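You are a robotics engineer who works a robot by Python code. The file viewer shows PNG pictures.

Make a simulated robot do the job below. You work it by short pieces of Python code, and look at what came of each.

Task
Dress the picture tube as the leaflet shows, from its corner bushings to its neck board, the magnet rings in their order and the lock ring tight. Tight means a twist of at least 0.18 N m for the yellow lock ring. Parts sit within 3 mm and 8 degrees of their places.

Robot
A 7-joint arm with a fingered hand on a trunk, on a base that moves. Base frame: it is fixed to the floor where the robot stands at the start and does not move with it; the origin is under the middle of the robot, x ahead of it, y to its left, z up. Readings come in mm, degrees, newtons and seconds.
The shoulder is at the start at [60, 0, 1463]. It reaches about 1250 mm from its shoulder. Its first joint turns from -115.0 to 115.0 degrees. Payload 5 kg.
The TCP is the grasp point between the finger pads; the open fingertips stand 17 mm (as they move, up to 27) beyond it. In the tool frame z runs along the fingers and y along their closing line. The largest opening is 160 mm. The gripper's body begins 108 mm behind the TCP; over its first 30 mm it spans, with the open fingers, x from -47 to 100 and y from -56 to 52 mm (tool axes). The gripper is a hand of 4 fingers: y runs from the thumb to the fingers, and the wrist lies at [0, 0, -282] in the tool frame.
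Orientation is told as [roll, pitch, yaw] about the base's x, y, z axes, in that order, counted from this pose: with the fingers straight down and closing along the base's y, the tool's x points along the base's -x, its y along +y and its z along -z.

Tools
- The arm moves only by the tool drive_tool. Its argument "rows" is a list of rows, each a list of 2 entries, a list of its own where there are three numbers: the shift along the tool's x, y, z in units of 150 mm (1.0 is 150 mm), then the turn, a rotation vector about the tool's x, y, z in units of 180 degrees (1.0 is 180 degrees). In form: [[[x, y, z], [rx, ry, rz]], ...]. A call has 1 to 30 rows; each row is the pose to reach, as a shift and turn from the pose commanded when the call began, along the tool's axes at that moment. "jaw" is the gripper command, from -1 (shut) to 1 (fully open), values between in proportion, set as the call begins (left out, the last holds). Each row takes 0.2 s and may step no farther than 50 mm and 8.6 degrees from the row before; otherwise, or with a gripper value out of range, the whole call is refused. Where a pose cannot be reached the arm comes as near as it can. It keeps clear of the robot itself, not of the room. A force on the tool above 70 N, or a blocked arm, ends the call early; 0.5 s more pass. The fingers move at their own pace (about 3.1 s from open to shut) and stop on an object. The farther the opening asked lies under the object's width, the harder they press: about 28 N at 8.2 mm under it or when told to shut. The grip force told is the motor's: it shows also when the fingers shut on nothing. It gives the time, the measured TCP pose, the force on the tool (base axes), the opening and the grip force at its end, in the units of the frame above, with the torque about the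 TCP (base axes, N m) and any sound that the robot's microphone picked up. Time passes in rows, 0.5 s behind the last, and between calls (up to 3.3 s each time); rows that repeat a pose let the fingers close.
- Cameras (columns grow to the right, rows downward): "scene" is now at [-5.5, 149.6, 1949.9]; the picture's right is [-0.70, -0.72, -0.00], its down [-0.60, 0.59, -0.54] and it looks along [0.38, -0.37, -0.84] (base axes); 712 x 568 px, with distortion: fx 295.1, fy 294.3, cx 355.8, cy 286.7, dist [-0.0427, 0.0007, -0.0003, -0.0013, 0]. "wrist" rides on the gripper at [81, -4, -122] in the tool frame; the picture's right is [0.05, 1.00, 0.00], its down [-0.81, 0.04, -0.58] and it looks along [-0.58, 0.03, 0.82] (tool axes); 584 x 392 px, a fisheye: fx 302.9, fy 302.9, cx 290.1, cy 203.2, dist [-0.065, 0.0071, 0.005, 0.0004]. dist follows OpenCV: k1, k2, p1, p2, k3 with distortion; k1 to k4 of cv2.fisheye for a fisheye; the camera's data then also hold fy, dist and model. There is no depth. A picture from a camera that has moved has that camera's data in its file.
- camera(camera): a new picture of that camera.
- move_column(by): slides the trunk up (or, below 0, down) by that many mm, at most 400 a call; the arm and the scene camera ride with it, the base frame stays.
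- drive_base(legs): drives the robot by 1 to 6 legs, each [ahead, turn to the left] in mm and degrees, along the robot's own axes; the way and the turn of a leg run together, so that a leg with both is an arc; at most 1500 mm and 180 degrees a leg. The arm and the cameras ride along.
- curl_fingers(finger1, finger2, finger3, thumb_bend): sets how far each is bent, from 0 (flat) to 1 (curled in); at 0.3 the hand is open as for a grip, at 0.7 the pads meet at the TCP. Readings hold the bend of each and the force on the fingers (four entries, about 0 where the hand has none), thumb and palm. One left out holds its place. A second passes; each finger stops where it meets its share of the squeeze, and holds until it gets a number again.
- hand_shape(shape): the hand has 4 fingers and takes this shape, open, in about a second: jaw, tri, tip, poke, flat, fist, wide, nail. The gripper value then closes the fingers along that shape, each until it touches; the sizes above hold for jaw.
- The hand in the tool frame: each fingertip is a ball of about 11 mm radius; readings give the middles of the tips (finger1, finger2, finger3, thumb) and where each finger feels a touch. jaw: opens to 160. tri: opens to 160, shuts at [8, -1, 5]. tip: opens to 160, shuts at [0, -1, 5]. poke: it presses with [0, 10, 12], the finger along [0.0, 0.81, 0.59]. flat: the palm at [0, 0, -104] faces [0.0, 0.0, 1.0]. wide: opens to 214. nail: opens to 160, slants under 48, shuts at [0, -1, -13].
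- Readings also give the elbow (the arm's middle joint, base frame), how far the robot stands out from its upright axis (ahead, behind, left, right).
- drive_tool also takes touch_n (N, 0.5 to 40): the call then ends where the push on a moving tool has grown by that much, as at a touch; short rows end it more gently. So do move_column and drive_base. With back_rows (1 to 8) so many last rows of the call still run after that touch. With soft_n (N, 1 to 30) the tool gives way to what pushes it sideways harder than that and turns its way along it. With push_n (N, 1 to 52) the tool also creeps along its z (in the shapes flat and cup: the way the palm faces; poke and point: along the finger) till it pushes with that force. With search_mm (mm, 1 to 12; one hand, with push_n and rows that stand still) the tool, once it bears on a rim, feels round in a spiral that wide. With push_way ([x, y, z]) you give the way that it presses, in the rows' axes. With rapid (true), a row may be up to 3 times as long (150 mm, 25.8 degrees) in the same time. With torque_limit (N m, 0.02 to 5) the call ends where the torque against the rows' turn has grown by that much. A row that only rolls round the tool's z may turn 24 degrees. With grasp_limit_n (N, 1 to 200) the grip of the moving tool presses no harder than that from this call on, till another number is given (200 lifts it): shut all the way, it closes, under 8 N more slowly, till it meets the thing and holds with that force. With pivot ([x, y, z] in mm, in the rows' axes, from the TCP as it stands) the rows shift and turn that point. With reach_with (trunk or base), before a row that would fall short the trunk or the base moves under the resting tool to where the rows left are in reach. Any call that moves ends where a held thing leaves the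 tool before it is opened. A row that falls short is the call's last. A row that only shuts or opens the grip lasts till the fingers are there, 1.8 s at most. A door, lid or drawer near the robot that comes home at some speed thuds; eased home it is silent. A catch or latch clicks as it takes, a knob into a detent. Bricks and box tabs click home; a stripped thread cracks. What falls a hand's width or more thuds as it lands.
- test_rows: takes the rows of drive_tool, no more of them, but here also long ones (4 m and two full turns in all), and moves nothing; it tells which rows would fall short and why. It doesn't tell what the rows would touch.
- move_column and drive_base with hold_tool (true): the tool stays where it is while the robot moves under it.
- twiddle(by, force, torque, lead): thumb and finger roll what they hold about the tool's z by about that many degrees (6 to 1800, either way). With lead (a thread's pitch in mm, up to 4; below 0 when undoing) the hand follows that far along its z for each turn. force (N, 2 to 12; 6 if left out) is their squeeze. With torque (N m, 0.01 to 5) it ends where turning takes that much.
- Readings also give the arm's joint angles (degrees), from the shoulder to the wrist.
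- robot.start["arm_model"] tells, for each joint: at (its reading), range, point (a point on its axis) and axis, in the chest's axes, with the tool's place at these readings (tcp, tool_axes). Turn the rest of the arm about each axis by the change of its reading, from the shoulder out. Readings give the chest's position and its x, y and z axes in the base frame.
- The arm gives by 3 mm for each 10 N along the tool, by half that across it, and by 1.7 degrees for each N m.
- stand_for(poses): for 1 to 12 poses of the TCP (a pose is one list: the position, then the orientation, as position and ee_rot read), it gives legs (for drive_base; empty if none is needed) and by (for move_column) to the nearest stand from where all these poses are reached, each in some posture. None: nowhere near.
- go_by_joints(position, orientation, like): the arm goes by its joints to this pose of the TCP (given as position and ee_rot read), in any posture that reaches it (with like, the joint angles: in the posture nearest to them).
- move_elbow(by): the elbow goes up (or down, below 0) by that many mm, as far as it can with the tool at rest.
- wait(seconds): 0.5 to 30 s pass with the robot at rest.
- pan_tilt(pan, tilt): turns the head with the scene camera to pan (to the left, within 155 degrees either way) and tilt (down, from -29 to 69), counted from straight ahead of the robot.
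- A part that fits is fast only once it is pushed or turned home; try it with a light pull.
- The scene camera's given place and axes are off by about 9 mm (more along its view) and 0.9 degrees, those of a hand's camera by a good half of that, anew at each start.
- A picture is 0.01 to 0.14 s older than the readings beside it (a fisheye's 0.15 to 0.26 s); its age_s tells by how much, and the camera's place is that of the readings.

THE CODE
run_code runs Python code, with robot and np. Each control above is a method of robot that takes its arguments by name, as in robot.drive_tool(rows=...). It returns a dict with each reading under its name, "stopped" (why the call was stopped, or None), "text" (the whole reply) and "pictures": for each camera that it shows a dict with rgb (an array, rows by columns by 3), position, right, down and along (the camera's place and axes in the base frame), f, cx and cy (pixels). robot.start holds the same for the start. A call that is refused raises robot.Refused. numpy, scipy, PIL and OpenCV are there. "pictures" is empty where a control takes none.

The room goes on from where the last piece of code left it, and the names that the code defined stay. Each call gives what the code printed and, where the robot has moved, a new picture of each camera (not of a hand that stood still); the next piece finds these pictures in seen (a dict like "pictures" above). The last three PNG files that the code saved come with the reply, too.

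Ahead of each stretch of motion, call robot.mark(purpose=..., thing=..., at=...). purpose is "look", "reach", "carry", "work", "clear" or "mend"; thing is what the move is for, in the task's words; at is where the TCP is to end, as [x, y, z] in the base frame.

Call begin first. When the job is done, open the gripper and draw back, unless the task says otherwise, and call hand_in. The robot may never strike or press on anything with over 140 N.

Request:
begin()

```text
The code runs in /workdir/runs/start0.
time_s: 0.0
position: [-38.1, -543.5, 1212.7]
ee_rot: [0.1, 0.0, 0.0]
ft_force: [-0.1, -0.7, -0.4]
torque: [-0.01, 0.01, -0.01]
grip_width: 160.1
grip_force: 0.0
shape: jaw
bend: [0.3, 0.3, 0.3, 0.3]
finger forces: [0.0, 0.0, 0.1, 0.0, 0.1, 0.0]
fingertips: [[29.8, 89.6, 7.1], [-0.2, 90.2, 6.9], [-30.7, 89.9, 6.0], [0.0, -92.0, 4.2]]
joint angles: [88.1, 30.8, -14.6, 120.4, 14.8, 30.5, 156.5]
elbow: [59.9, -292.6, 1868.3]
trunk travel left (down, up): [-818.0, 172.0]
robot x, y, heading: [-2.3, -2.5, 0.2]
stands out: [310.0, 310.0, 350.0, 652.0]
chest position: [0.6, -0.8, 1463.7]
chest axes: [[1.0, 0.0, 0.0], [0.0, 1.0, 0.0002], [0.0, -0.0002, 1.0]]
head pan, tilt: [-44.3, 57.6]
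at 0 s; pictures: scene, wrist
```

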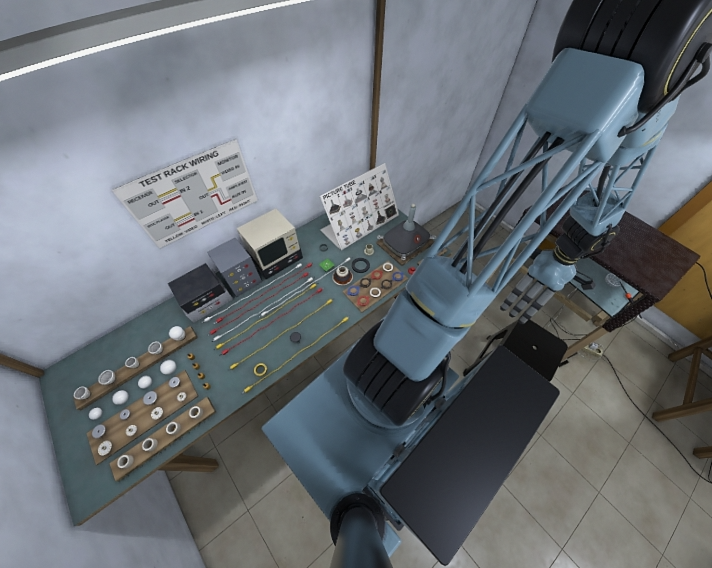

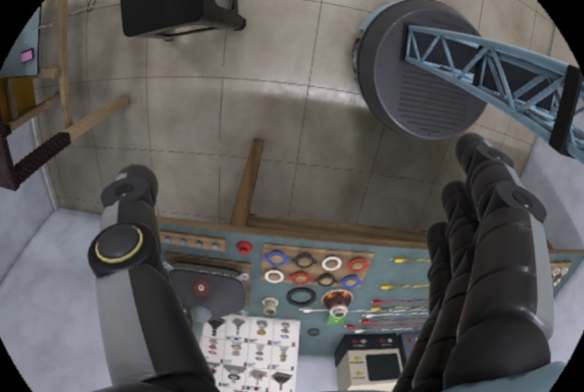

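```python
import numpy as np, cv2
from PIL import Image
s=robot.start
for k,v in s.items():
    if k not in('pictures','text'): print(k,v)
for c,p in s['pictures'].items():
    print(c,{k:v for k,v in p.items() if k!='rgb'})
def crop(im,box,sc,name):
    x0,y0,x1,y1=box
    I=Image.fromarray(im[y0:y1,x0:x1]).resize((int((x1-x0)*sc),int((y1-y0)*sc)),Image.BICUBIC); I.save(name)
crop(s['pictures']['scene']['rgb'],(290,150,450,320),6,'a.png')
crop(s['pictures']['wrist']['rgb'],(150,220,400,392),4,'b.png')
```

```text
stopped None
time_s 0.0
position [-38.1, -543.5, 1212.7]
ee_rot [0.1, 0.0, 0.0]
ft_force [-0.1, -0.7, -0.4]
torque [-0.01, 0.01, -0.01]
grip_width 160.1
grip_force 0.0
shape jaw
bend [0.3, 0.3, 0.3, 0.3]
finger forces [0.0, 0.0, 0.1, 0.0, 0.1, 0.0]
fingertips [[29.8, 89.6, 7.1], [-0.2, 90.2, 6.9], [-30.7, 89.9, 6.0], [0.0, -92.0, 4.2]]
joint angles [88.1, 30.8, -14.6, 120.4, 14.8, 30.5, 156.5]
elbow [59.9, -292.6, 1868.3]
trunk travel left (down, up) [-818.0, 172.0]
robot x, y, heading [-2.3, -2.5, 0.2]
stands out [310.0, 310.0, 350.0, 652.0]
chest position [0.6, -0.8, 1463.7]
chest axes [[1.0, 0.0, 0.0], [0.0, 1.0, 0.0002], [0.0, -0.0002, 1.0]]
head pan, tilt [-44.3, 57.6]
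arm_model {'at': [88.13, 30.8, -14.55, 120.38, 14.78, 30.47, 156.51], 'range': [[-112.0, 112.0], [-18.0, 155.0], [-147.0, 147.0], [2.0, 147.0], [-164.0, 164.0], [-115.0, 115.0], [-172.0, 172.0]], 'point': [[60.0, 0.2, -99.9], [60.0, 0.2, 0.1], [62.5, -76.4, 128.7], [58.7, -291.4, 407.5], [24.7, -397.4, 301.6], [-38.5, -543.3, 31.5], [-38.4, -543.3, -38.5]], 'axis': [[0.0, -0.0002, -1.0], [0.9995, 0.0327, 0.0], [0.0167, -0.5116, 0.859], [0.9745, -0.1841, -0.1286], [-0.2017, -0.4653, -0.8619], [0.917, -0.3988, 0.0007], [0.0007, -0.0003, -1.0]], 'slides': [False, False, False, False, False, False, False], 'tcp': [-38.3, -543.3, -250.2], 'tool_axes': [[-1.0, 0.0002, -0.0007], [0.0002, 1.0, -0.0003], [0.0007, -0.0003, -1.0]]}
scene {'position': array([  -5.5,  149.6, 1949.9]), 'right': array([-6.987e-01, -7.154e-01, -1.000e-04]), 'down': array([-0.6037,  0.5897, -0.5365]), 'along': array([ 0.3839, -0.3747, -0.8439]), 'f': 295.1, 'cx': 355.8, 'cy': 286.7, 'fy': 294.3, 'dist': array([-0.0427,  0.0007, -0.0003, -0.0013,  0.    ]), 'model': 'radial', 'age_s': 0.027}
wrist {'position': array([-119.3, -548. , 1332.9]), 'right': array([-5.080e-02,  9.987e-01, -7.000e-04]), 'down': array([0.8154, 0.0418, 0.5774]), 'along': array([ 0.5767,  0.0288, -0.8165]), 'f': 302.9, 'cx': 290.1, 'cy': 203.2, 'fy': 302.9, 'dist': array([-0.065 ,  0.0071,  0.005 ,  0.0004]), 'model': 'fisheye', 'age_s': 0.184}
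at 0 s; pictures: a.png, b.png
```

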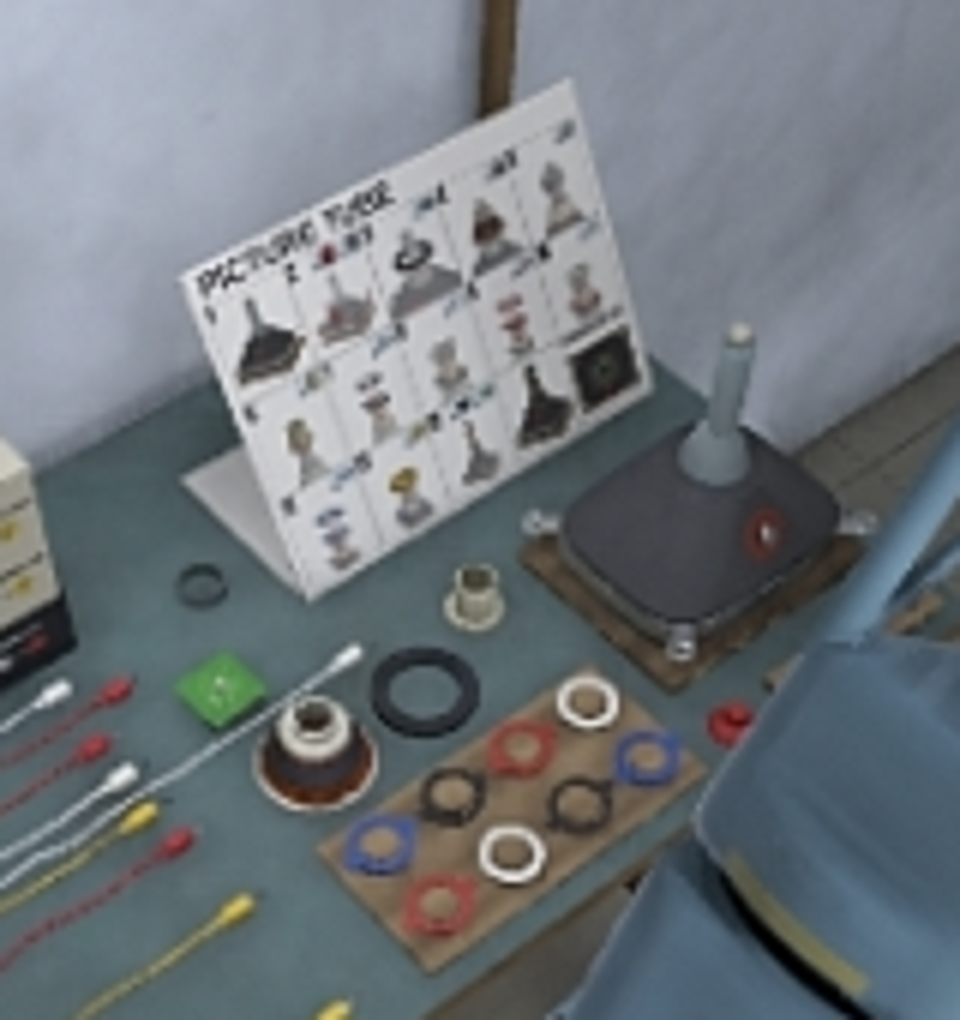

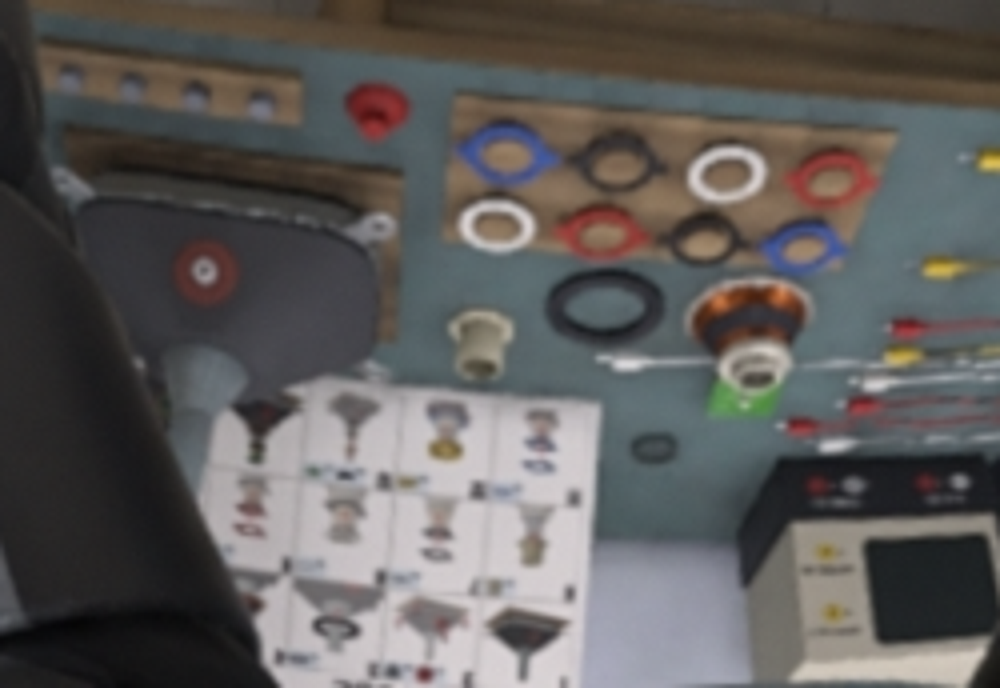

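```python
from scipy.spatial.transform import Rotation as Rot
np.set_printoptions(precision=1,suppress=True,linewidth=150)
def camR(p):
    R=np.array([p['right'],p['down'],p['along']],float).T
    u,_,vt=np.linalg.svd(R); return u@vt
def Kof(p): return np.array([[p['f'],0,p['cx']],[0,p.get('fy',p['f']),p['cy']],[0,0,1.]])
def ray(p,uv):
    uv=np.array(uv,float).reshape(-1,1,2)
    if p['model']=='fisheye': n=cv2.fisheye.undistortPoints(uv,Kof(p),np.array(p['dist'],float))
    else: n=cv2.undistortPoints(uv,Kof(p),np.array(p['dist'],float))
    n=n.reshape(-1,2); d=np.c_[n,np.ones(len(n))]@camR(p).T
    d/=np.linalg.norm(d,axis=1)[:,None]
    return d[0] if len(d)==1 else d
def proj(p,X):
    X=np.array(X,float).reshape(-1,3); c=(X-np.array(p['position']))@camR(p)
    if p['model']=='fisheye':
        r=np.hypot(c[:,0],c[:,1]); th=np.arctan2(r,c[:,2]); k=p['dist']
        td=th*(1+k[0]*th**2+k[1]*th**4+k[2]*th**6+k[3]*th**8)
        uv=np.c_[p['f']*td*c[:,0]/np.maximum(r,1e-9)+p['cx'],p['fy']*td*c[:,1]/np.maximum(r,1e-9)+p['cy']]
    else:
        uv=cv2.projectPoints(c,np.zeros(3),np.zeros(3),Kof(p),np.array(p['dist'],float))[0].reshape(-1,2)
    return uv[0] if len(uv)==1 else uv
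def onz(p,uv,z):
    d=ray(p,uv); o=np.array(p['position'])
    if d.ndim==1: return o+d*(z-o[2])/d[2]
    return o+d*((z-o[2])/d[:,2])[:,None]
def tri(obs):
    A=np.zeros((3,3));b=np.zeros(3)
    for p,uv in obs:
        d=ray(p,uv);M=np.eye(3)-np.outer(d,d);A+=M;b+=M@np.array(p['position'])
    X=np.linalg.solve(A,b)
    return X,[np.round(proj(p,X)-np.array(uv),1) for p,uv in obs]
S0=s['pictures']['scene'];W0=s['pictures']['wrist']
def a(x,y): return (290+(x+.5)/6-.5,150+(y+.5)/6-.5)
def b(x,y): return (150+(x+.5)/4-.5,220+(y+.5)/4-.5)
pts={'white1':((587,702),(497,225)),'blue1':((648,757),(508,152)),'red2':((441,905),(832,179)),'white2':((512,853),(727,173)),'blue2':((381,844),(805,247)),
'rubber':((425,691),(605,305)),'clamp':((202,585),(654,447)),'anode':((766,535),(205,271)),'lug':((681,648),(378,228)),'cap':((731,720),(378,108)),'leafBL':((308,603),(601,402)),'yoketop':((314,715),(757,375)),'holder top':((477,578),(481,364))}
for k,(u,v) in pts.items(): print(k,*tri([(S0,a(*u)),(W0,b(*v))]))
```

```text
white1 [ 498.7 -558.1  794.5] [array([ 0.1, -0.8]), array([ 0.9, -1.1])]
blue1 [ 428.2 -552.5  793.9] [array([ 0. , -0.7]), array([ 0.8, -1. ])]
red2 [ 447.7 -338.5  793.3] [array([-0. , -0.7]), array([ 0.7, -1. ])]
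white2 [ 442.4 -410.4  793.3] [array([-0. , -0.7]), array([ 0.8, -1.1])]
blue2 [ 517.7 -343.5  794.1] [array([-0. , -0.6]), array([ 0.6, -0.8])]
rubber [ 604.1 -477.7  781.5] [array([ 0. , -0.5]), array([ 0.6, -0.7])]
clamp [ 814.4 -418.3  785.8] [array([ 0. , -0.4]), array([ 0.4, -0.4])]
anode [ 477.5 -741.7  869.3] [array([ 0.2, -0.7]), array([ 1. , -0.9])]
lug [ 468.  -632.8  828.3] [array([ 0.2, -1. ]), array([ 1.2, -1.3])]
cap [ 409.6 -636.5  779.8] [array([ 0. , -0.5]), array([ 0.6, -0.7])]
leafBL [ 737.6 -470.6  785.1] [array([ 0.1, -0.5]), array([ 0.5, -0.6])]
yoketop [ 615.9 -367.1  840. ] [array([ 0. , -0.2]), array([ 0.2, -0.2])]
holder top [ 635.8 -569.4  819.9] [array([ 0. , -0.2]), array([ 0.3, -0.3])]
at 0 s; pictures: none, as the robot has not moved
```

```python
crop(S0['rgb'],(160,240,360,420),5,'a.png')
crop(S0['rgb'],(440,180,712,450),4,'b.png')
for k,uv in {'yellow':(261,370),'grey':(296,338),'green':(326,265),'benchL':(76,525),'bench near':(310,368),'benchBR':(398,210)}.items(): print(k,onz(S0,uv,785))
for k,uv in {'bin1':(125,35),'bin2':(243,30),'leg':(258,140),'leg2':(125,100),'base':(352,70),'base2':(430,137)}.items(): print(k,onz(W0,uv,0))
print(tri([(S0,a(738,335)),(W0,(193,345))]))
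print(tri([(S0,a(540,522)),(W0,b(370,372))]))
print(tri([(S0,a(856,523)),(W0,b(68,182))]))
```

```text
yellow [505.9 178.5 785. ]
grey [516.6  -7.4 785. ]
green [ 717.2 -351.5  785. ]
benchL [499.5 921.8 785. ]
bench near [376.1  32.5 785. ]
benchBR [ 725.4 -896.5  785. ]
bin1 [ -114.9 -1333.9     0. ]
bin2 [ -74.6 -748.5    0. ]
leg [ 459.8 -673.4    0. ]
leg2 [  227.9 -1365.4     0. ]
base [  85.3 -263.5   -0. ]
base2 [368.7 196.5   0. ]
(array([ 554.2, -758.3, 1009.6]), [array([-0.5,  1.2]), array([-1.7,  1.4])])
(array([ 639.1, -649.8,  828.5]), [array([ 0.2, -0.8]), array([ 1., -1.])])
(array([ 451.7, -843. ,  826.9]), [array([ 0.3, -0.8]), array([ 1.1, -0.9])])
at 0 s; pictures: a.png, b.png
```

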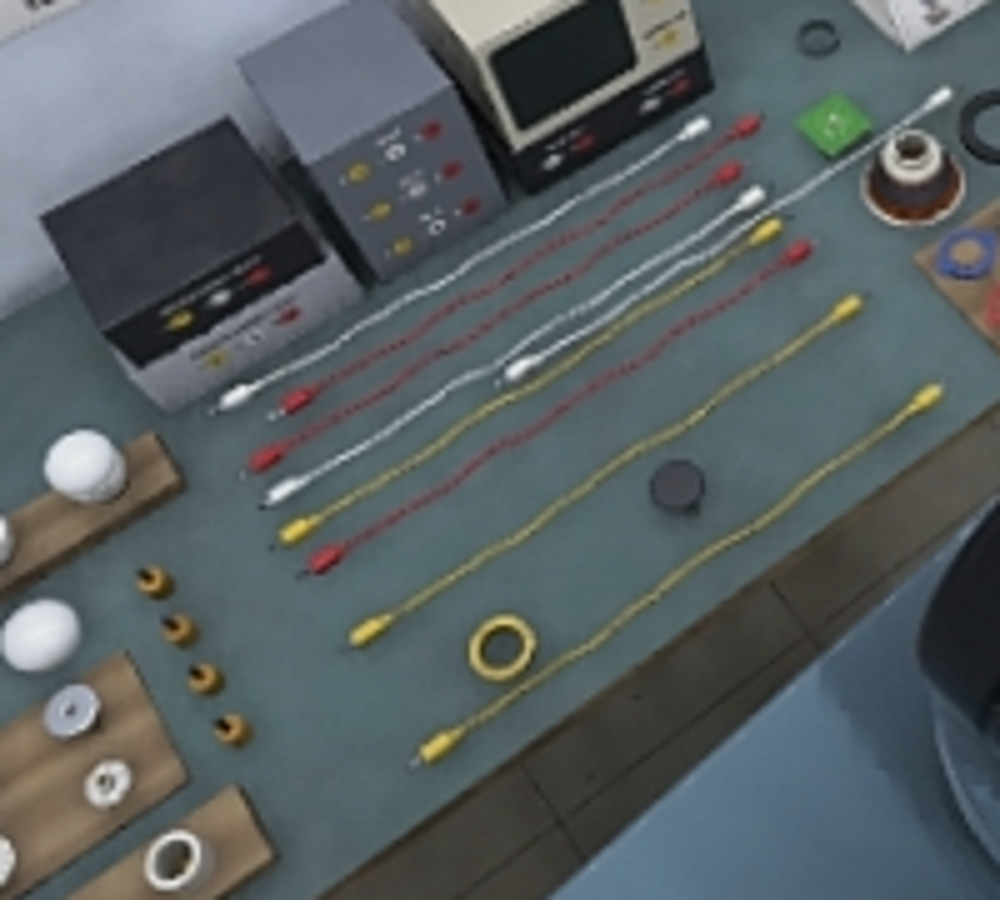

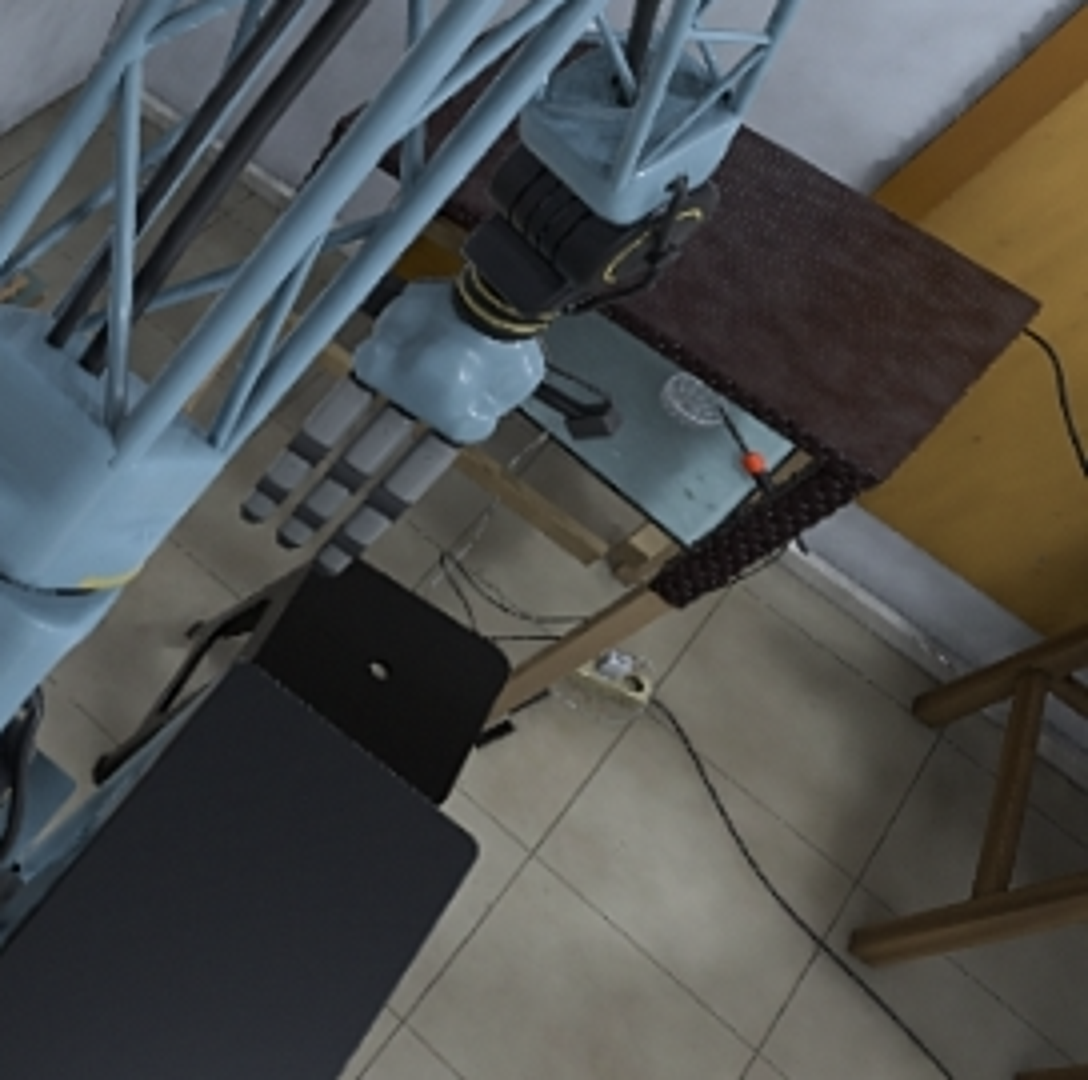

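```python
R0=np.diag([-1.,1,-1])
def Rof(e): return Rot.from_euler('xyz',e,degrees=True).as_matrix()@R0
def Eof(R): return Rot.from_matrix(R@R0.T).as_euler('xyz',degrees=True)
class St: pass
st=St(); st.r=robot.start; st.log=[]
def upd(r,show=True):
    st.r=r; st.p=np.array(r['position'],float); st.R=Rof(r['ee_rot']); st.log.append(r)
    if show: print('t',r['time_s'],'p',r['position'],'e',r['ee_rot'],'F',r['ft_force'],'T',r['torque'],'w',r['grip_width'],'g',r['grip_force'],'stop',r['stopped'])
    return r
upd(robot.start)
robot.mark(purpose='look',thing='leaflet',at=[640,-620,1000])
r=upd(robot.move_column(by=-250,hold_tool=True)); print(r['text'])
```

```text
t 0.0 p [-38.1, -543.5, 1212.7] e [0.1, 0.0, 0.0] F [-0.1, -0.7, -0.4] T [-0.01, 0.01, -0.01] w 160.1 g 0.0 stop None
t 4.3 p [-39.1, -543.1, 1214.3] e [0.1, 0.0, 0.0] F [-1.0, -0.8, -0.8] T [0.03, 0.02, 0.01] w 160.1 g 0.1 stop None
time_s: 4.3
position: [-39.1, -543.1, 1214.3]
ee_rot: [0.1, 0.0, 0.0]
ft_force: [-1.0, -0.8, -0.8]
torque: [0.03, 0.02, 0.01]
grip_width: 160.1
grip_force: 0.1
shape: jaw
bend: [0.3, 0.3, 0.3, 0.3]
finger forces: [0.0, 0.1, 0.0, 0.0, 0.0, 0.0]
fingertips: [[29.7, 90.0, 6.0], [0.4, 89.7, 6.3], [-30.0, 89.9, 6.1], [0.0, -92.0, 4.2]]
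joint angles: [82.2, 11.4, -20.5, 110.4, 4.7, 59.0, 165.3]
elbow: [62.7, -138.7, 1695.7]
trunk travel left (down, up): [-568.0, 422.0]
robot x, y, heading: [-2.3, -2.5, 0.2]
stands out: [310.0, 310.0, 350.0, 652.0]
chest position: [0.4, 0.1, 1214.2]
chest axes: [[1.0, 0.0, 0.0], [0.0, 1.0, 0.0002], [0.0, -0.0002, 1.0]]
head pan, tilt: [-44.3, 57.6]
at 4 s; pictures: scene, wrist
```

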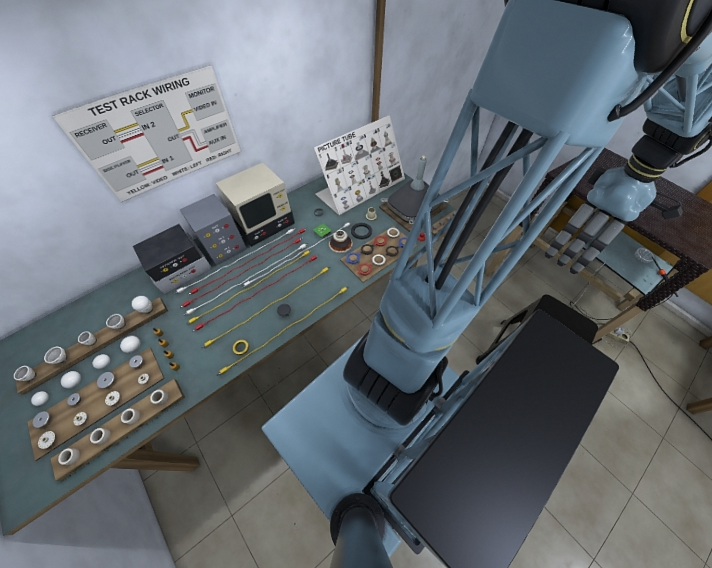

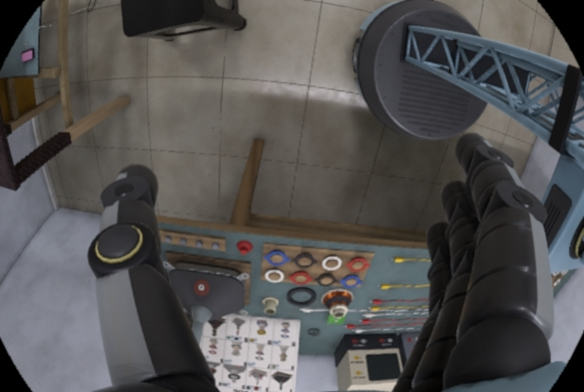

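```python
S1=seen['scene']
crop(S1['rgb'],(300,100,460,290),6,'a.png')
print(tri([(S0,a(183,275)),(S1,(314.5,147.5))]))
print(tri([(S0,a(570,80)),(S1,(389,115.5))]))
print(onz(S0,a(653,385),785))
print(tri([(S0,a(738,335)),(S1,(423,157))]))
def rows_from(poses,p0=None,Rb=None):
    p0=st.p if p0 is None else p0; Rb=st.R if Rb is None else Rb
    return [[list(map(float,Rb.T@(p-p0)/150)),list(map(float,Rot.from_matrix(Rb.T@R).as_rotvec()/np.pi))] for p,R in poses]
from scipy.interpolate import PchipInterpolator
from scipy.spatial.transform import Slerp
def path(wps,v=45,w=8.0,acc=14,vend=None,p0=None,Rb=None,blend=30):
    """wps: list of (p,R); corners rounded; eased rows"""
    P=[st.p if p0 is None else p0]+[np.array(q[0],float) for q in wps]
    Rs=[st.R if Rb is None else Rb]+[q[1] for q in wps]
    L=[max(np.linalg.norm(P[i+1]-P[i]),np.degrees(Rot.from_matrix(Rs[i].T@Rs[i+1]).magnitude())*v/w,1e-3) for i in range(len(P)-1)]
    S=np.r_[0,np.cumsum(L)];T=S[-1];P=np.array(P)
    sl=Slerp(S,Rot.from_matrix(np.array(Rs)))
    def at(x):
        h=min(blend,x,T-x)
        xs=np.clip(x+np.linspace(-h,h,9),0,T)
        return np.array([np.interp(xs,S,P[:,k]).mean() for k in range(3)]),sl(xs).mean().as_matrix()
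    ve=acc*0.6 if vend is None else vend
    n=1
    while True:
        sp=np.array([min(v,acc*(i+1),ve+acc*(n-1-i)) for i in range(n)],float)
        if sp.sum()>=T: break
        n+=1
    xs=np.cumsum(sp)*T/sp.sum()
    return [at(min(x,T)) for x in xs]
def Y(yaw,roll=0,pitch=0): return Rof([roll,pitch,yaw])
def tilt(R,deg,az):
    "lean fingers toward azimuth az by deg"
    ax=np.array([np.sin(np.radians(az)),-np.cos(np.radians(az)),0])
    return Rot.from_rotvec(ax*np.radians(deg)).as_matrix()@R
WC=np.array([81,-4,-122.])
def vcam(p,R):
    W=dict(W0); Rs=Rof(robot.start['ee_rot']); ps=np.array(robot.start['position'])
    W['position']=p+R@Rs.T@(W0['position']-ps)
    for k in('right','down','along'): W[k]=R@Rs.T@W0[k]
    return W
```

```text
(array([ 918. , -514.7,  997.6]), [array([ 0.2, -0. ]), array([-0.2,  0. ])])
(array([ 875.7, -924.1,  998.1]), [array([0.1, 0. ]), array([-0.1, -0. ])])
[ 704.  -875.6  785. ]
(array([ 555.7, -764.6, 1011.7]), [array([0.2, 0. ]), array([-0.2, -0. ])])
at 4 s; pictures: a.png
```

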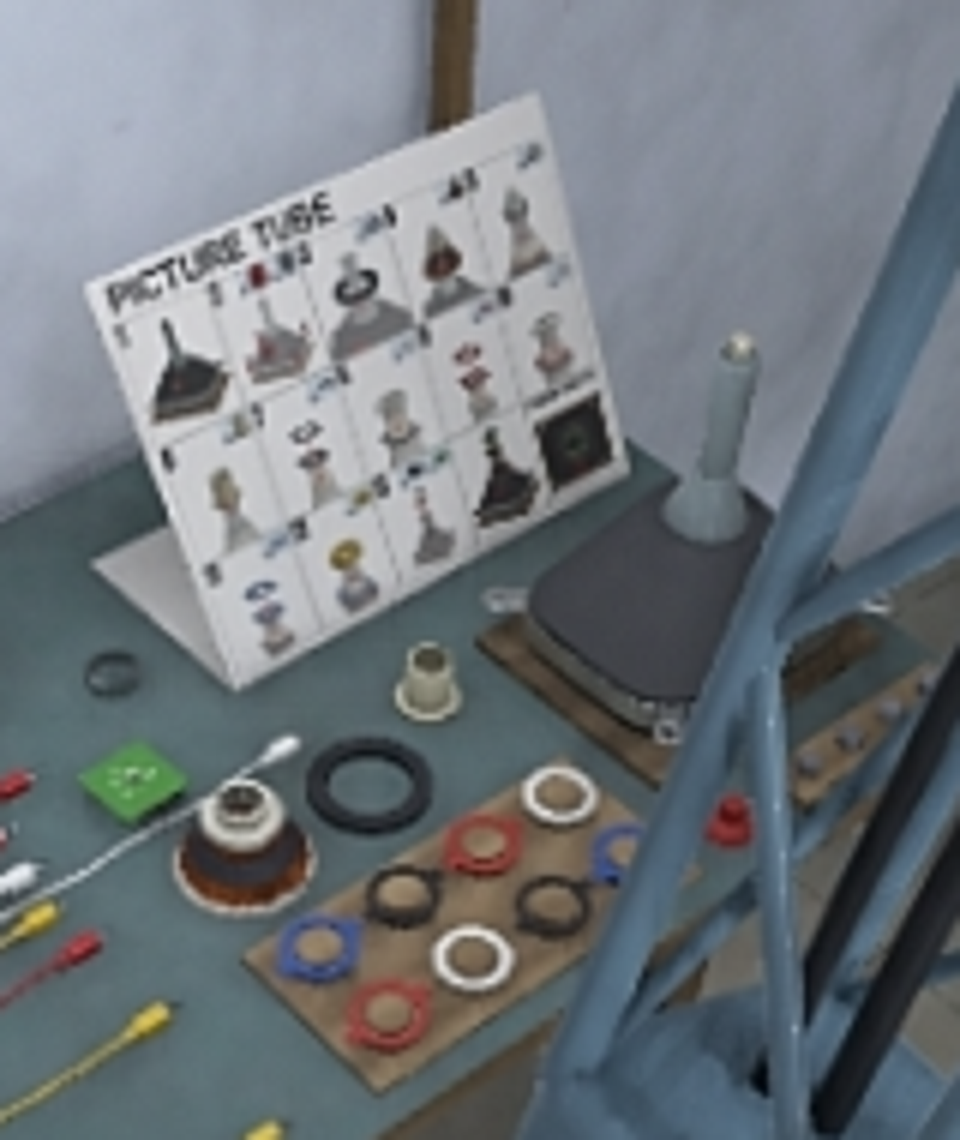

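```python
Rs=Rof(robot.start['ee_rot']); CT=Rs.T@camR(W0); CP=Rs.T@(W0['position']-np.array(robot.start['position'])); print(CT.round(3).tolist(),CP)
def look_pose(cam,target,down):
    al=np.array(target,float)-cam; al/=np.linalg.norm(al)
    d=np.array(down,float); d-=al*(d@al); d/=np.linalg.norm(d)
    Rc=np.array([np.cross(d,al),d,al]).T
    R=Rc@CT.T
    return np.array(cam)-R@CP,R
LC=np.array([[737,-470,785],[704,-876,785],[876,-915,998],[914,-505,998.]])
pl,Rl=look_pose(np.array([600,-655,1085.]),[808,-680,892],[0.1,1,0])
print(pl,Eof(Rl),Rl); print(proj(vcam(pl,Rl),LC))
for q in ([50,101,17],[-50,101,17],[0,-106,17],[50,101,-108],[100,0,-122],[0,0,-282]): print(q,pl+Rl@np.array(q))
Rm=Slerp([0,1],Rot.from_matrix([st.R,Rl]))(0.7).as_matrix()
ps=path([([480,-590,1110],Rm),(pl,Rl)],blend=100); print(len(ps))
print(robot.test_rows(rows=rows_from(ps))['text'])
```

```text
[[0.051, -0.815, -0.577], [0.999, 0.043, 0.027], [0.002, -0.577, 0.817]] [  81.2   -4.3 -120.2]
[ 705.3 -670.7  986.4] [-53.9  21.2  54.2] [[-0.5 -0.6  0.5]
 [-0.8  0.1 -0.6]
 [ 0.4 -0.8 -0.5]]
[[409.1 374. ]
 [401.9  34.1]
 [174.4  15. ]
 [167.6 367.5]]
[50, 101, 17] [ 621.6 -708.6  919. ]
[-50, 101, 17] [ 676.1 -633.   882.9]
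[0, -106, 17] [ 783.1 -693.1 1056.9]
[50, 101, -108] [ 555.2 -628.   987.7]
[100, 0, -122] [ 586.  -667.6 1089.5]
[0, 0, -282] [ 555.6 -488.7 1141.3]
21
every row is in reach
fingertips at the last pose, as now bent (base frame): [[635.0, -689.0, 926.0], [651.0, -666.0, 915.0], [667.0, -643.0, 904.0], [768.0, -684.0, 1053.0]]
at 4 s; pictures: scene, wrist
```

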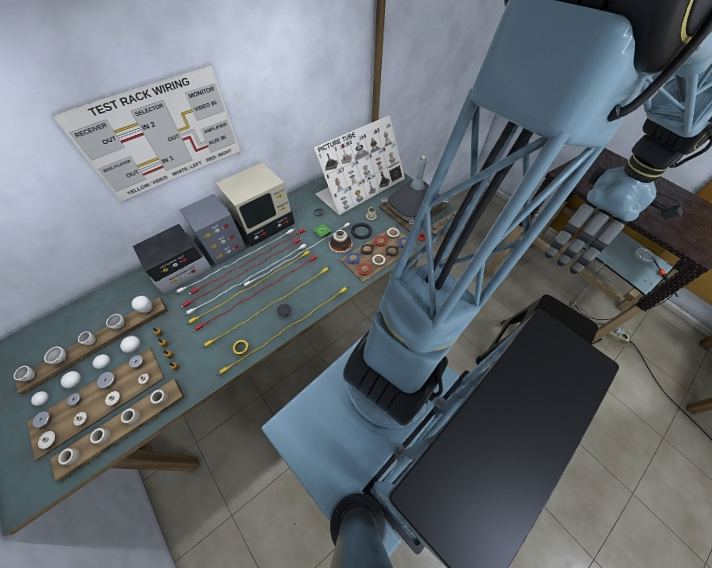

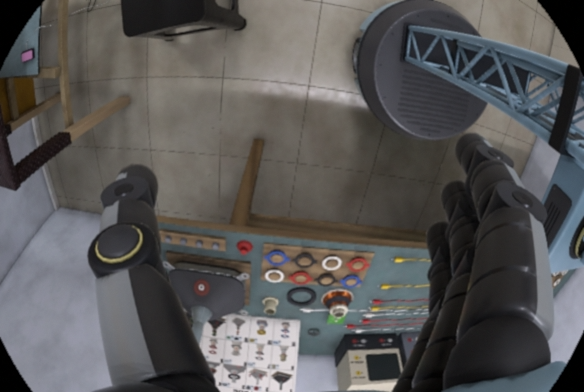

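```python
def boxpts(lo,hi,n=5):
    g=np.stack(np.meshgrid(*[np.linspace(lo[i],hi[i],n) for i in range(3)]),-1).reshape(-1,3); return g
HANDOPEN=np.vstack([boxpts([-50,-106,-108],[50,101,17]),boxpts([-50,-60,-170],[105,60,-100])])
def neckclear(ps,pts=HANDOPEN,c=(555,-760),top=1025):
    m=1e9
    for p,R in ps:
        X=p+pts@R.T
        d=np.hypot(np.maximum(np.hypot(X[:,0]-c[0],X[:,1]-c[1])-16,0),np.maximum(X[:,2]-top,0)); m=min(m,d.min())
    return m
print(neckclear(ps))
def go(wps,jaw=None,v=45,w=8.0,acc=14,vend=None,blend=30,hold=0,**kw):
    ps=path(wps,v=v,w=w,acc=acc,vend=vend,blend=blend); ps=ps+[ps[-1]]*hold
    assert len(ps)<=30,len(ps)
    if jaw is not None: kw['jaw']=jaw
    return upd(robot.drive_tool(rows=rows_from(ps),**kw))
if neckclear(ps)>35:
    r=go([([480,-590,1110],Rm),(pl,Rl)],blend=100); print(r['joint angles'],r['elbow'])
    W1=robot.camera(camera='wrist')['pictures']['wrist']
    Image.fromarray(np.rot90(W1['rgb'],-1)).resize((392*3,584*3),Image.BICUBIC).save('a.png')
```

```text
60.85735104379414
t 8.9 p [706.1, -670.8, 986.5] e [-54.1, 21.4, 54.2] F [0.0, 0.6, -0.5] T [-0.01, -0.01, 0.0] w 160.1 g 0.1 stop None
[45.1, 49.9, 0.8, 97.1, 13.3, -24.4, 144.8] [348.4, -290.0, 1502.5]
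at 9 s; pictures: scene, wrist, a.png
```

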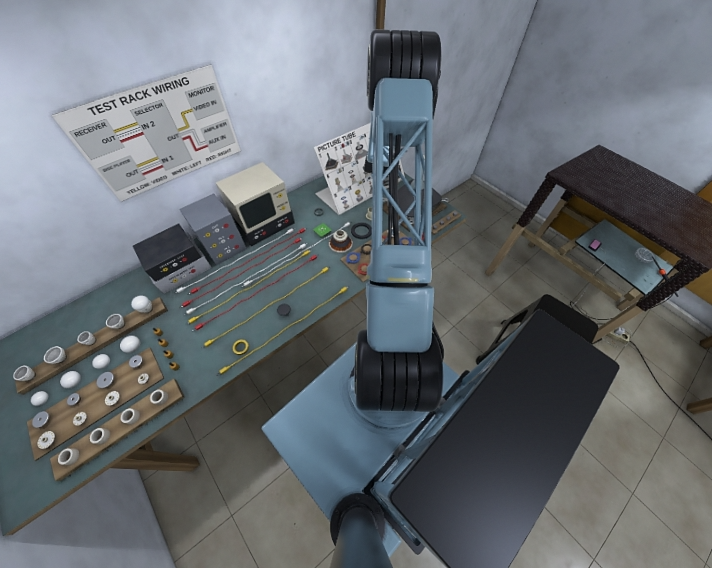

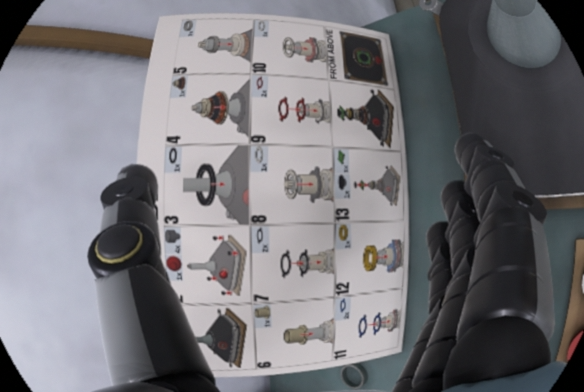

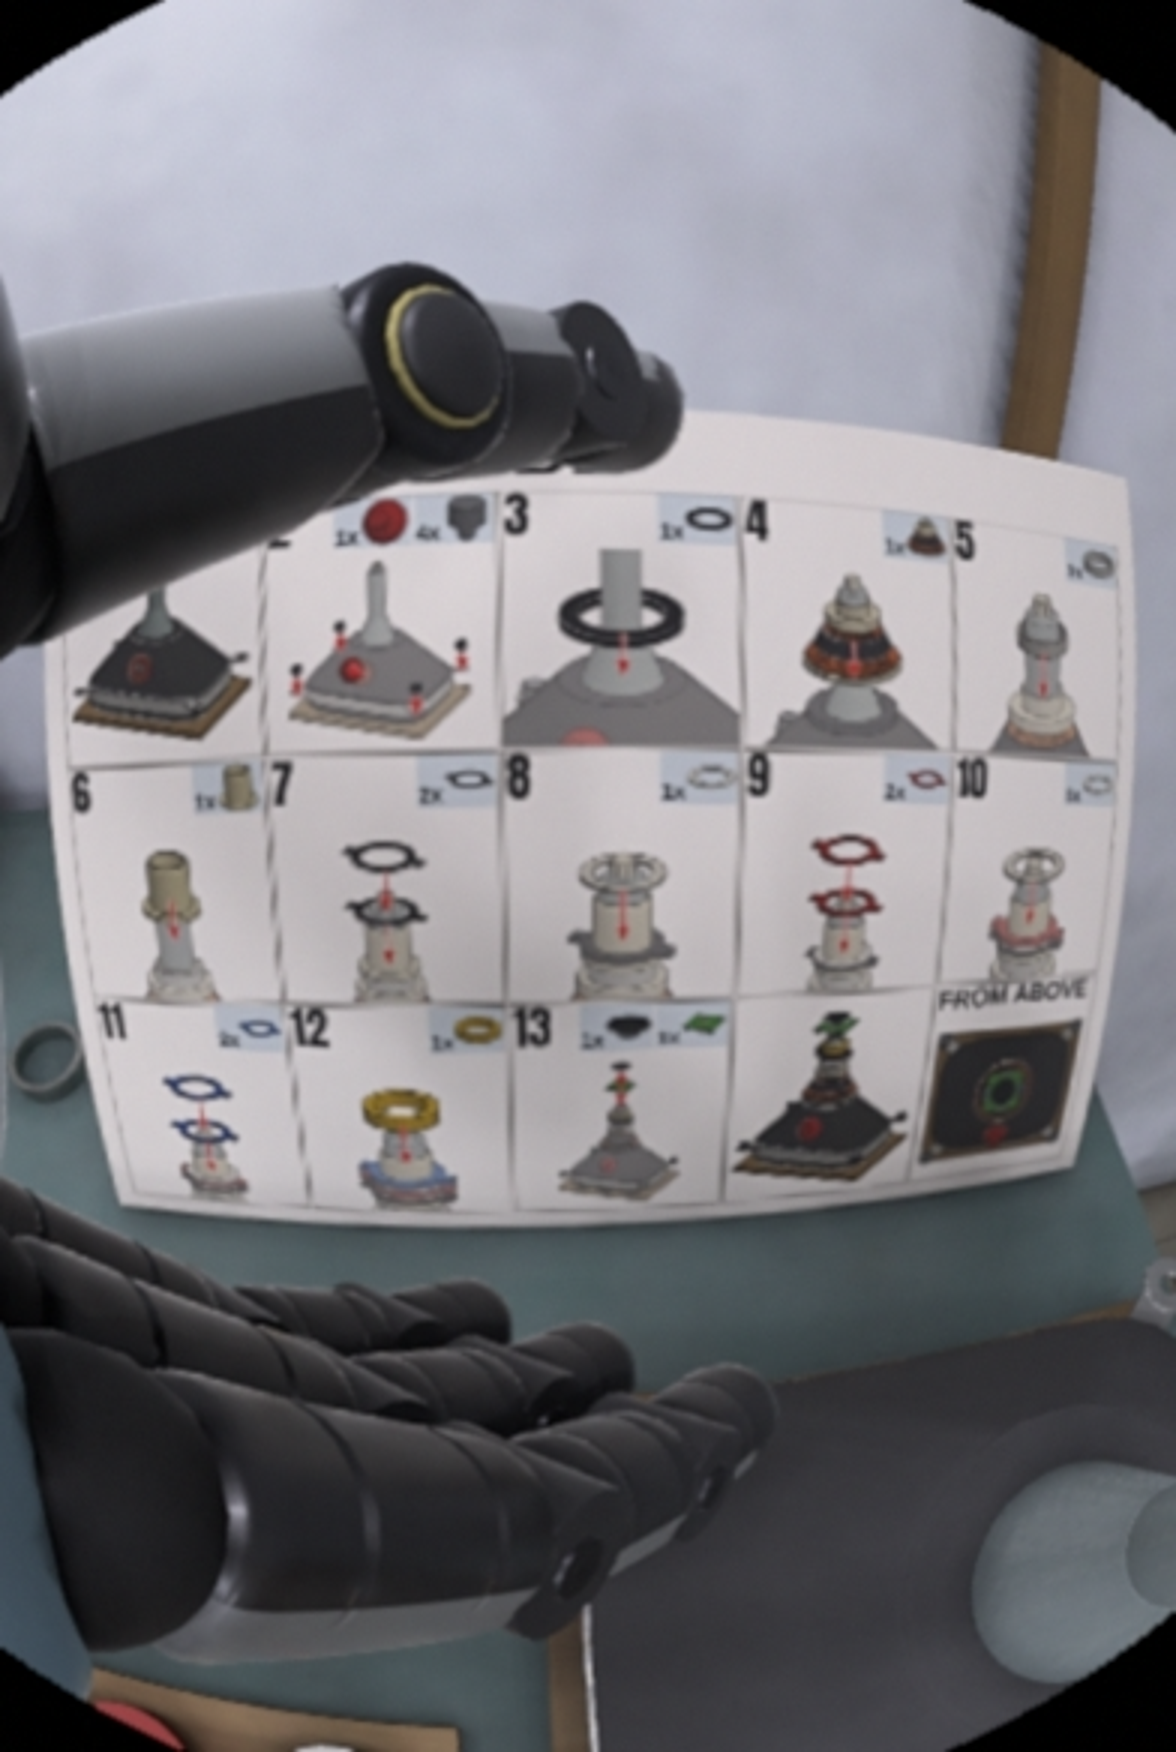

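```python
def rect(p,O,U,V,nu,nv,interp=cv2.INTER_CUBIC):
    uu,vv=np.meshgrid(np.arange(nu),np.arange(nv))
    X=np.array(O)+uu[...,None]*np.array(U)+vv[...,None]*np.array(V)
    m=proj(p,X.reshape(-1,3)).reshape(nv,nu,2).astype(np.float32)
    return cv2.remap(p['rgb'],m[...,0],m[...,1],interp)
def sharp(im,s=4,k=1.2,g=1.0):
    f=im.astype(float); f=f+k*(f-cv2.GaussianBlur(f,(0,0),s)); f=np.clip(f,0,255)
    return (255*(f/255)**g).astype(np.uint8)
im=np.ascontiguousarray(np.rot90(W1['rgb'],-1))
def big(im,box,sc,g=1.0,k=1.0):
    x0,y0,x1,y1=box
    return sharp(cv2.resize(im[y0:y1,x0:x1],None,fx=sc,fy=sc,interpolation=cv2.INTER_CUBIC),sc*1.2,k,g)
Image.fromarray(big(im,(165,322,372,410),7,0.65)).save('a.png')
Image.fromarray(big(im,(85,158,380,255),5,0.8)).save('b.png')
Image.fromarray(big(im,(20,250,260,410),6,0.9)).save('c.png')
```

```text
at 9 s; pictures: a.png, b.png, c.png
```

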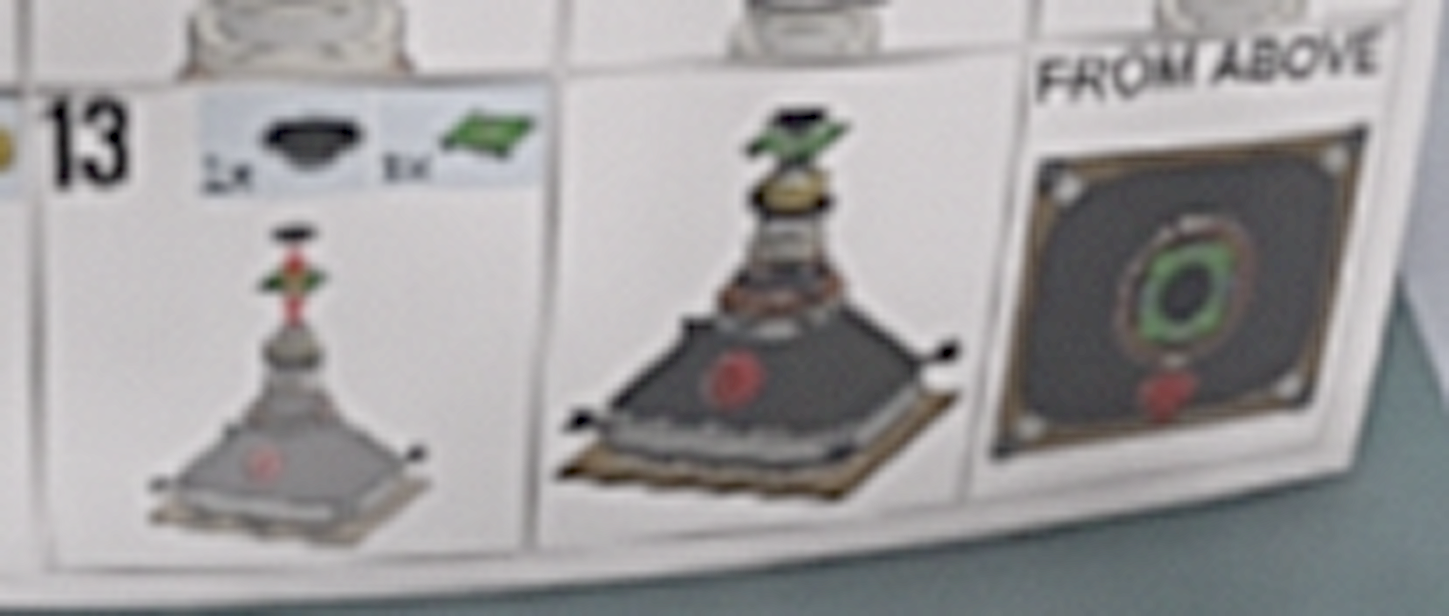

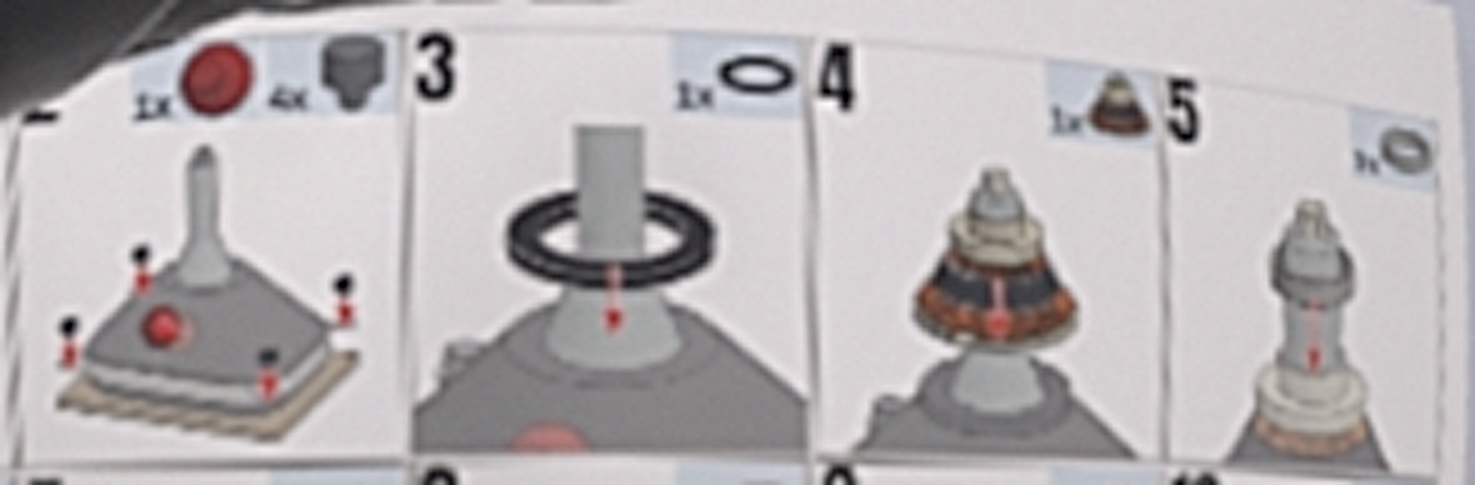

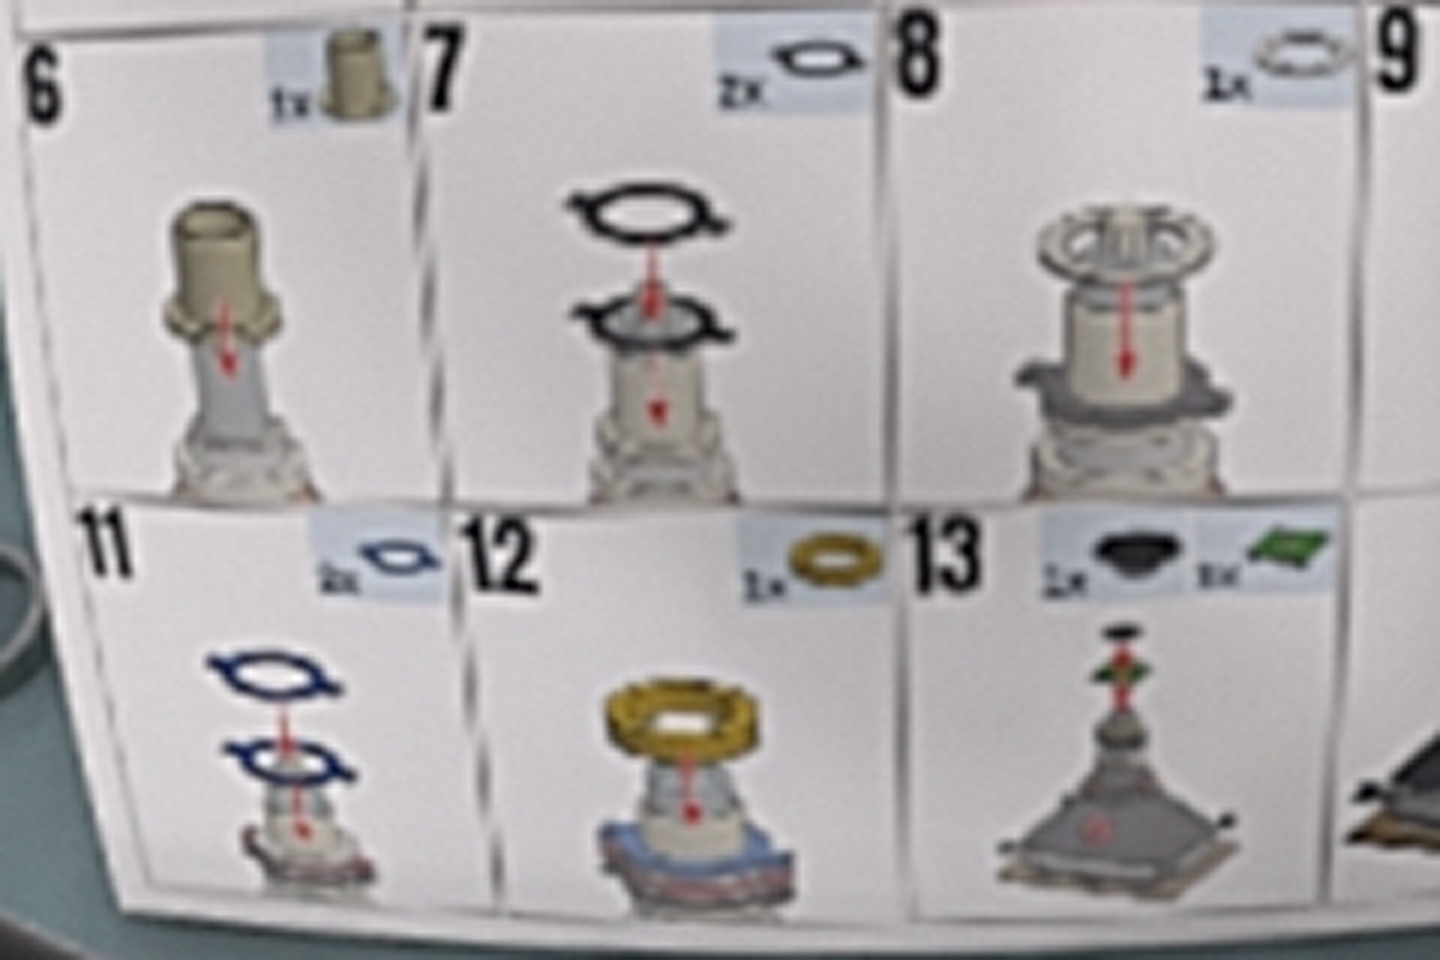

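```python
VIEWS={'W0':W0,'W1':W1}
def snap(name=None):
    p=robot.camera(camera='wrist')['pictures']['wrist']; p=dict(p); p['tp']=st.p.copy(); p['tR']=st.R.copy(); p['tips']=np.array(st.r['fingertips']); p['w']=st.r['grip_width']
    if name: VIEWS[name]=p
    return p
W0['tp']=np.array(robot.start['position']);W0['tR']=Rs;W1['tp']=st.p.copy();W1['tR']=st.R.copy()
Rt=Y(175)
Rm=Slerp([0,1],Rot.from_matrix([st.R,Rt]))(0.4).as_matrix()
wp=[([650,-670,1110],Rm),([575,-730,1110],Rt)]
ps=path(wp,blend=120); print(len(ps),neckclear(ps)); t=robot.test_rows(rows=rows_from(ps))['text'];print(t)
if neckclear(ps)>35 and 'every row' in t:
    robot.mark(purpose='reach',thing='corner bushing',at=[575,-730,1110])
    r=go(wp,blend=120); print(r['joint angles']); snap('A0')
```

```text
18 26.296505081502545
every row is in reach
fingertips at the last pose, as now bent (base frame): [[597.0, -823.0, 1103.0], [567.0, -821.0, 1103.0], [537.0, -818.0, 1103.0], [583.0, -639.0, 1105.0]]
at 9 s; pictures: scene, wrist
```

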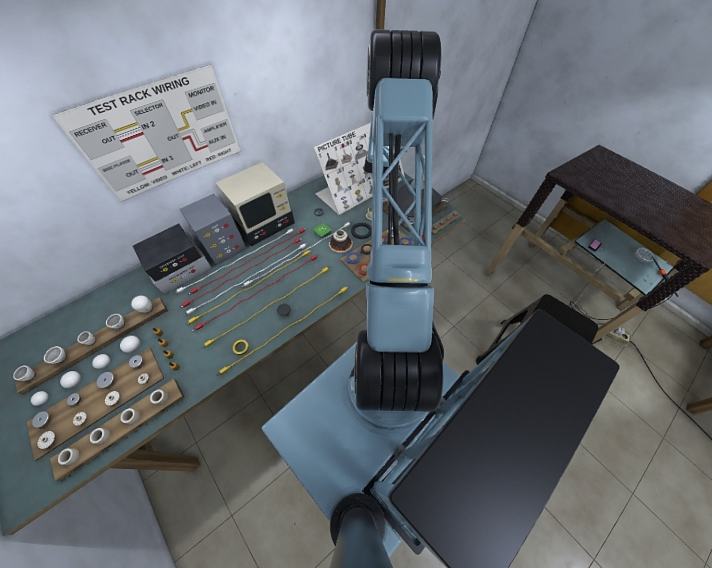

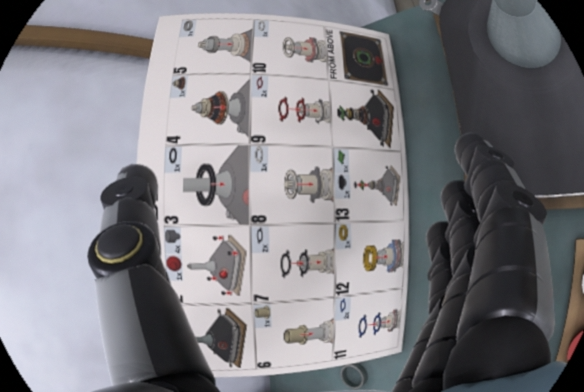

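```python
Rm=Slerp([0,1],Rot.from_matrix([st.R,Rt]))(0.3).as_matrix()
wp=[([670,-650,1120],Rm),([575,-730,1110],Rt)]
ps=path(wp,blend=90); print(len(ps),neckclear(ps)); t=robot.test_rows(rows=rows_from(ps))['text'];print(t)
if neckclear(ps)>35 and 'every row' in t:
    robot.mark(purpose='reach',thing='corner bushing',at=[575,-730,1110])
    r=go(wp,blend=90); print(r['joint angles']); snap('A0')
```

```text
18 42.18380234447794
every row is in reach
fingertips at the last pose, as now bent (base frame): [[597.0, -823.0, 1103.0], [567.0, -821.0, 1103.0], [537.0, -818.0, 1103.0], [583.0, -639.0, 1105.0]]
t 12.9 p [573.7, -731.5, 1107.4] e [-0.2, -0.2, 175.1] F [-0.6, -1.2, -0.1] T [-0.03, 0.03, 0.01] w 160.1 g 0.0 stop None
[70.9, 61.4, 43.9, 47.9, -38.0, 81.7, 55.4]
at 13 s; pictures: scene, wrist
```

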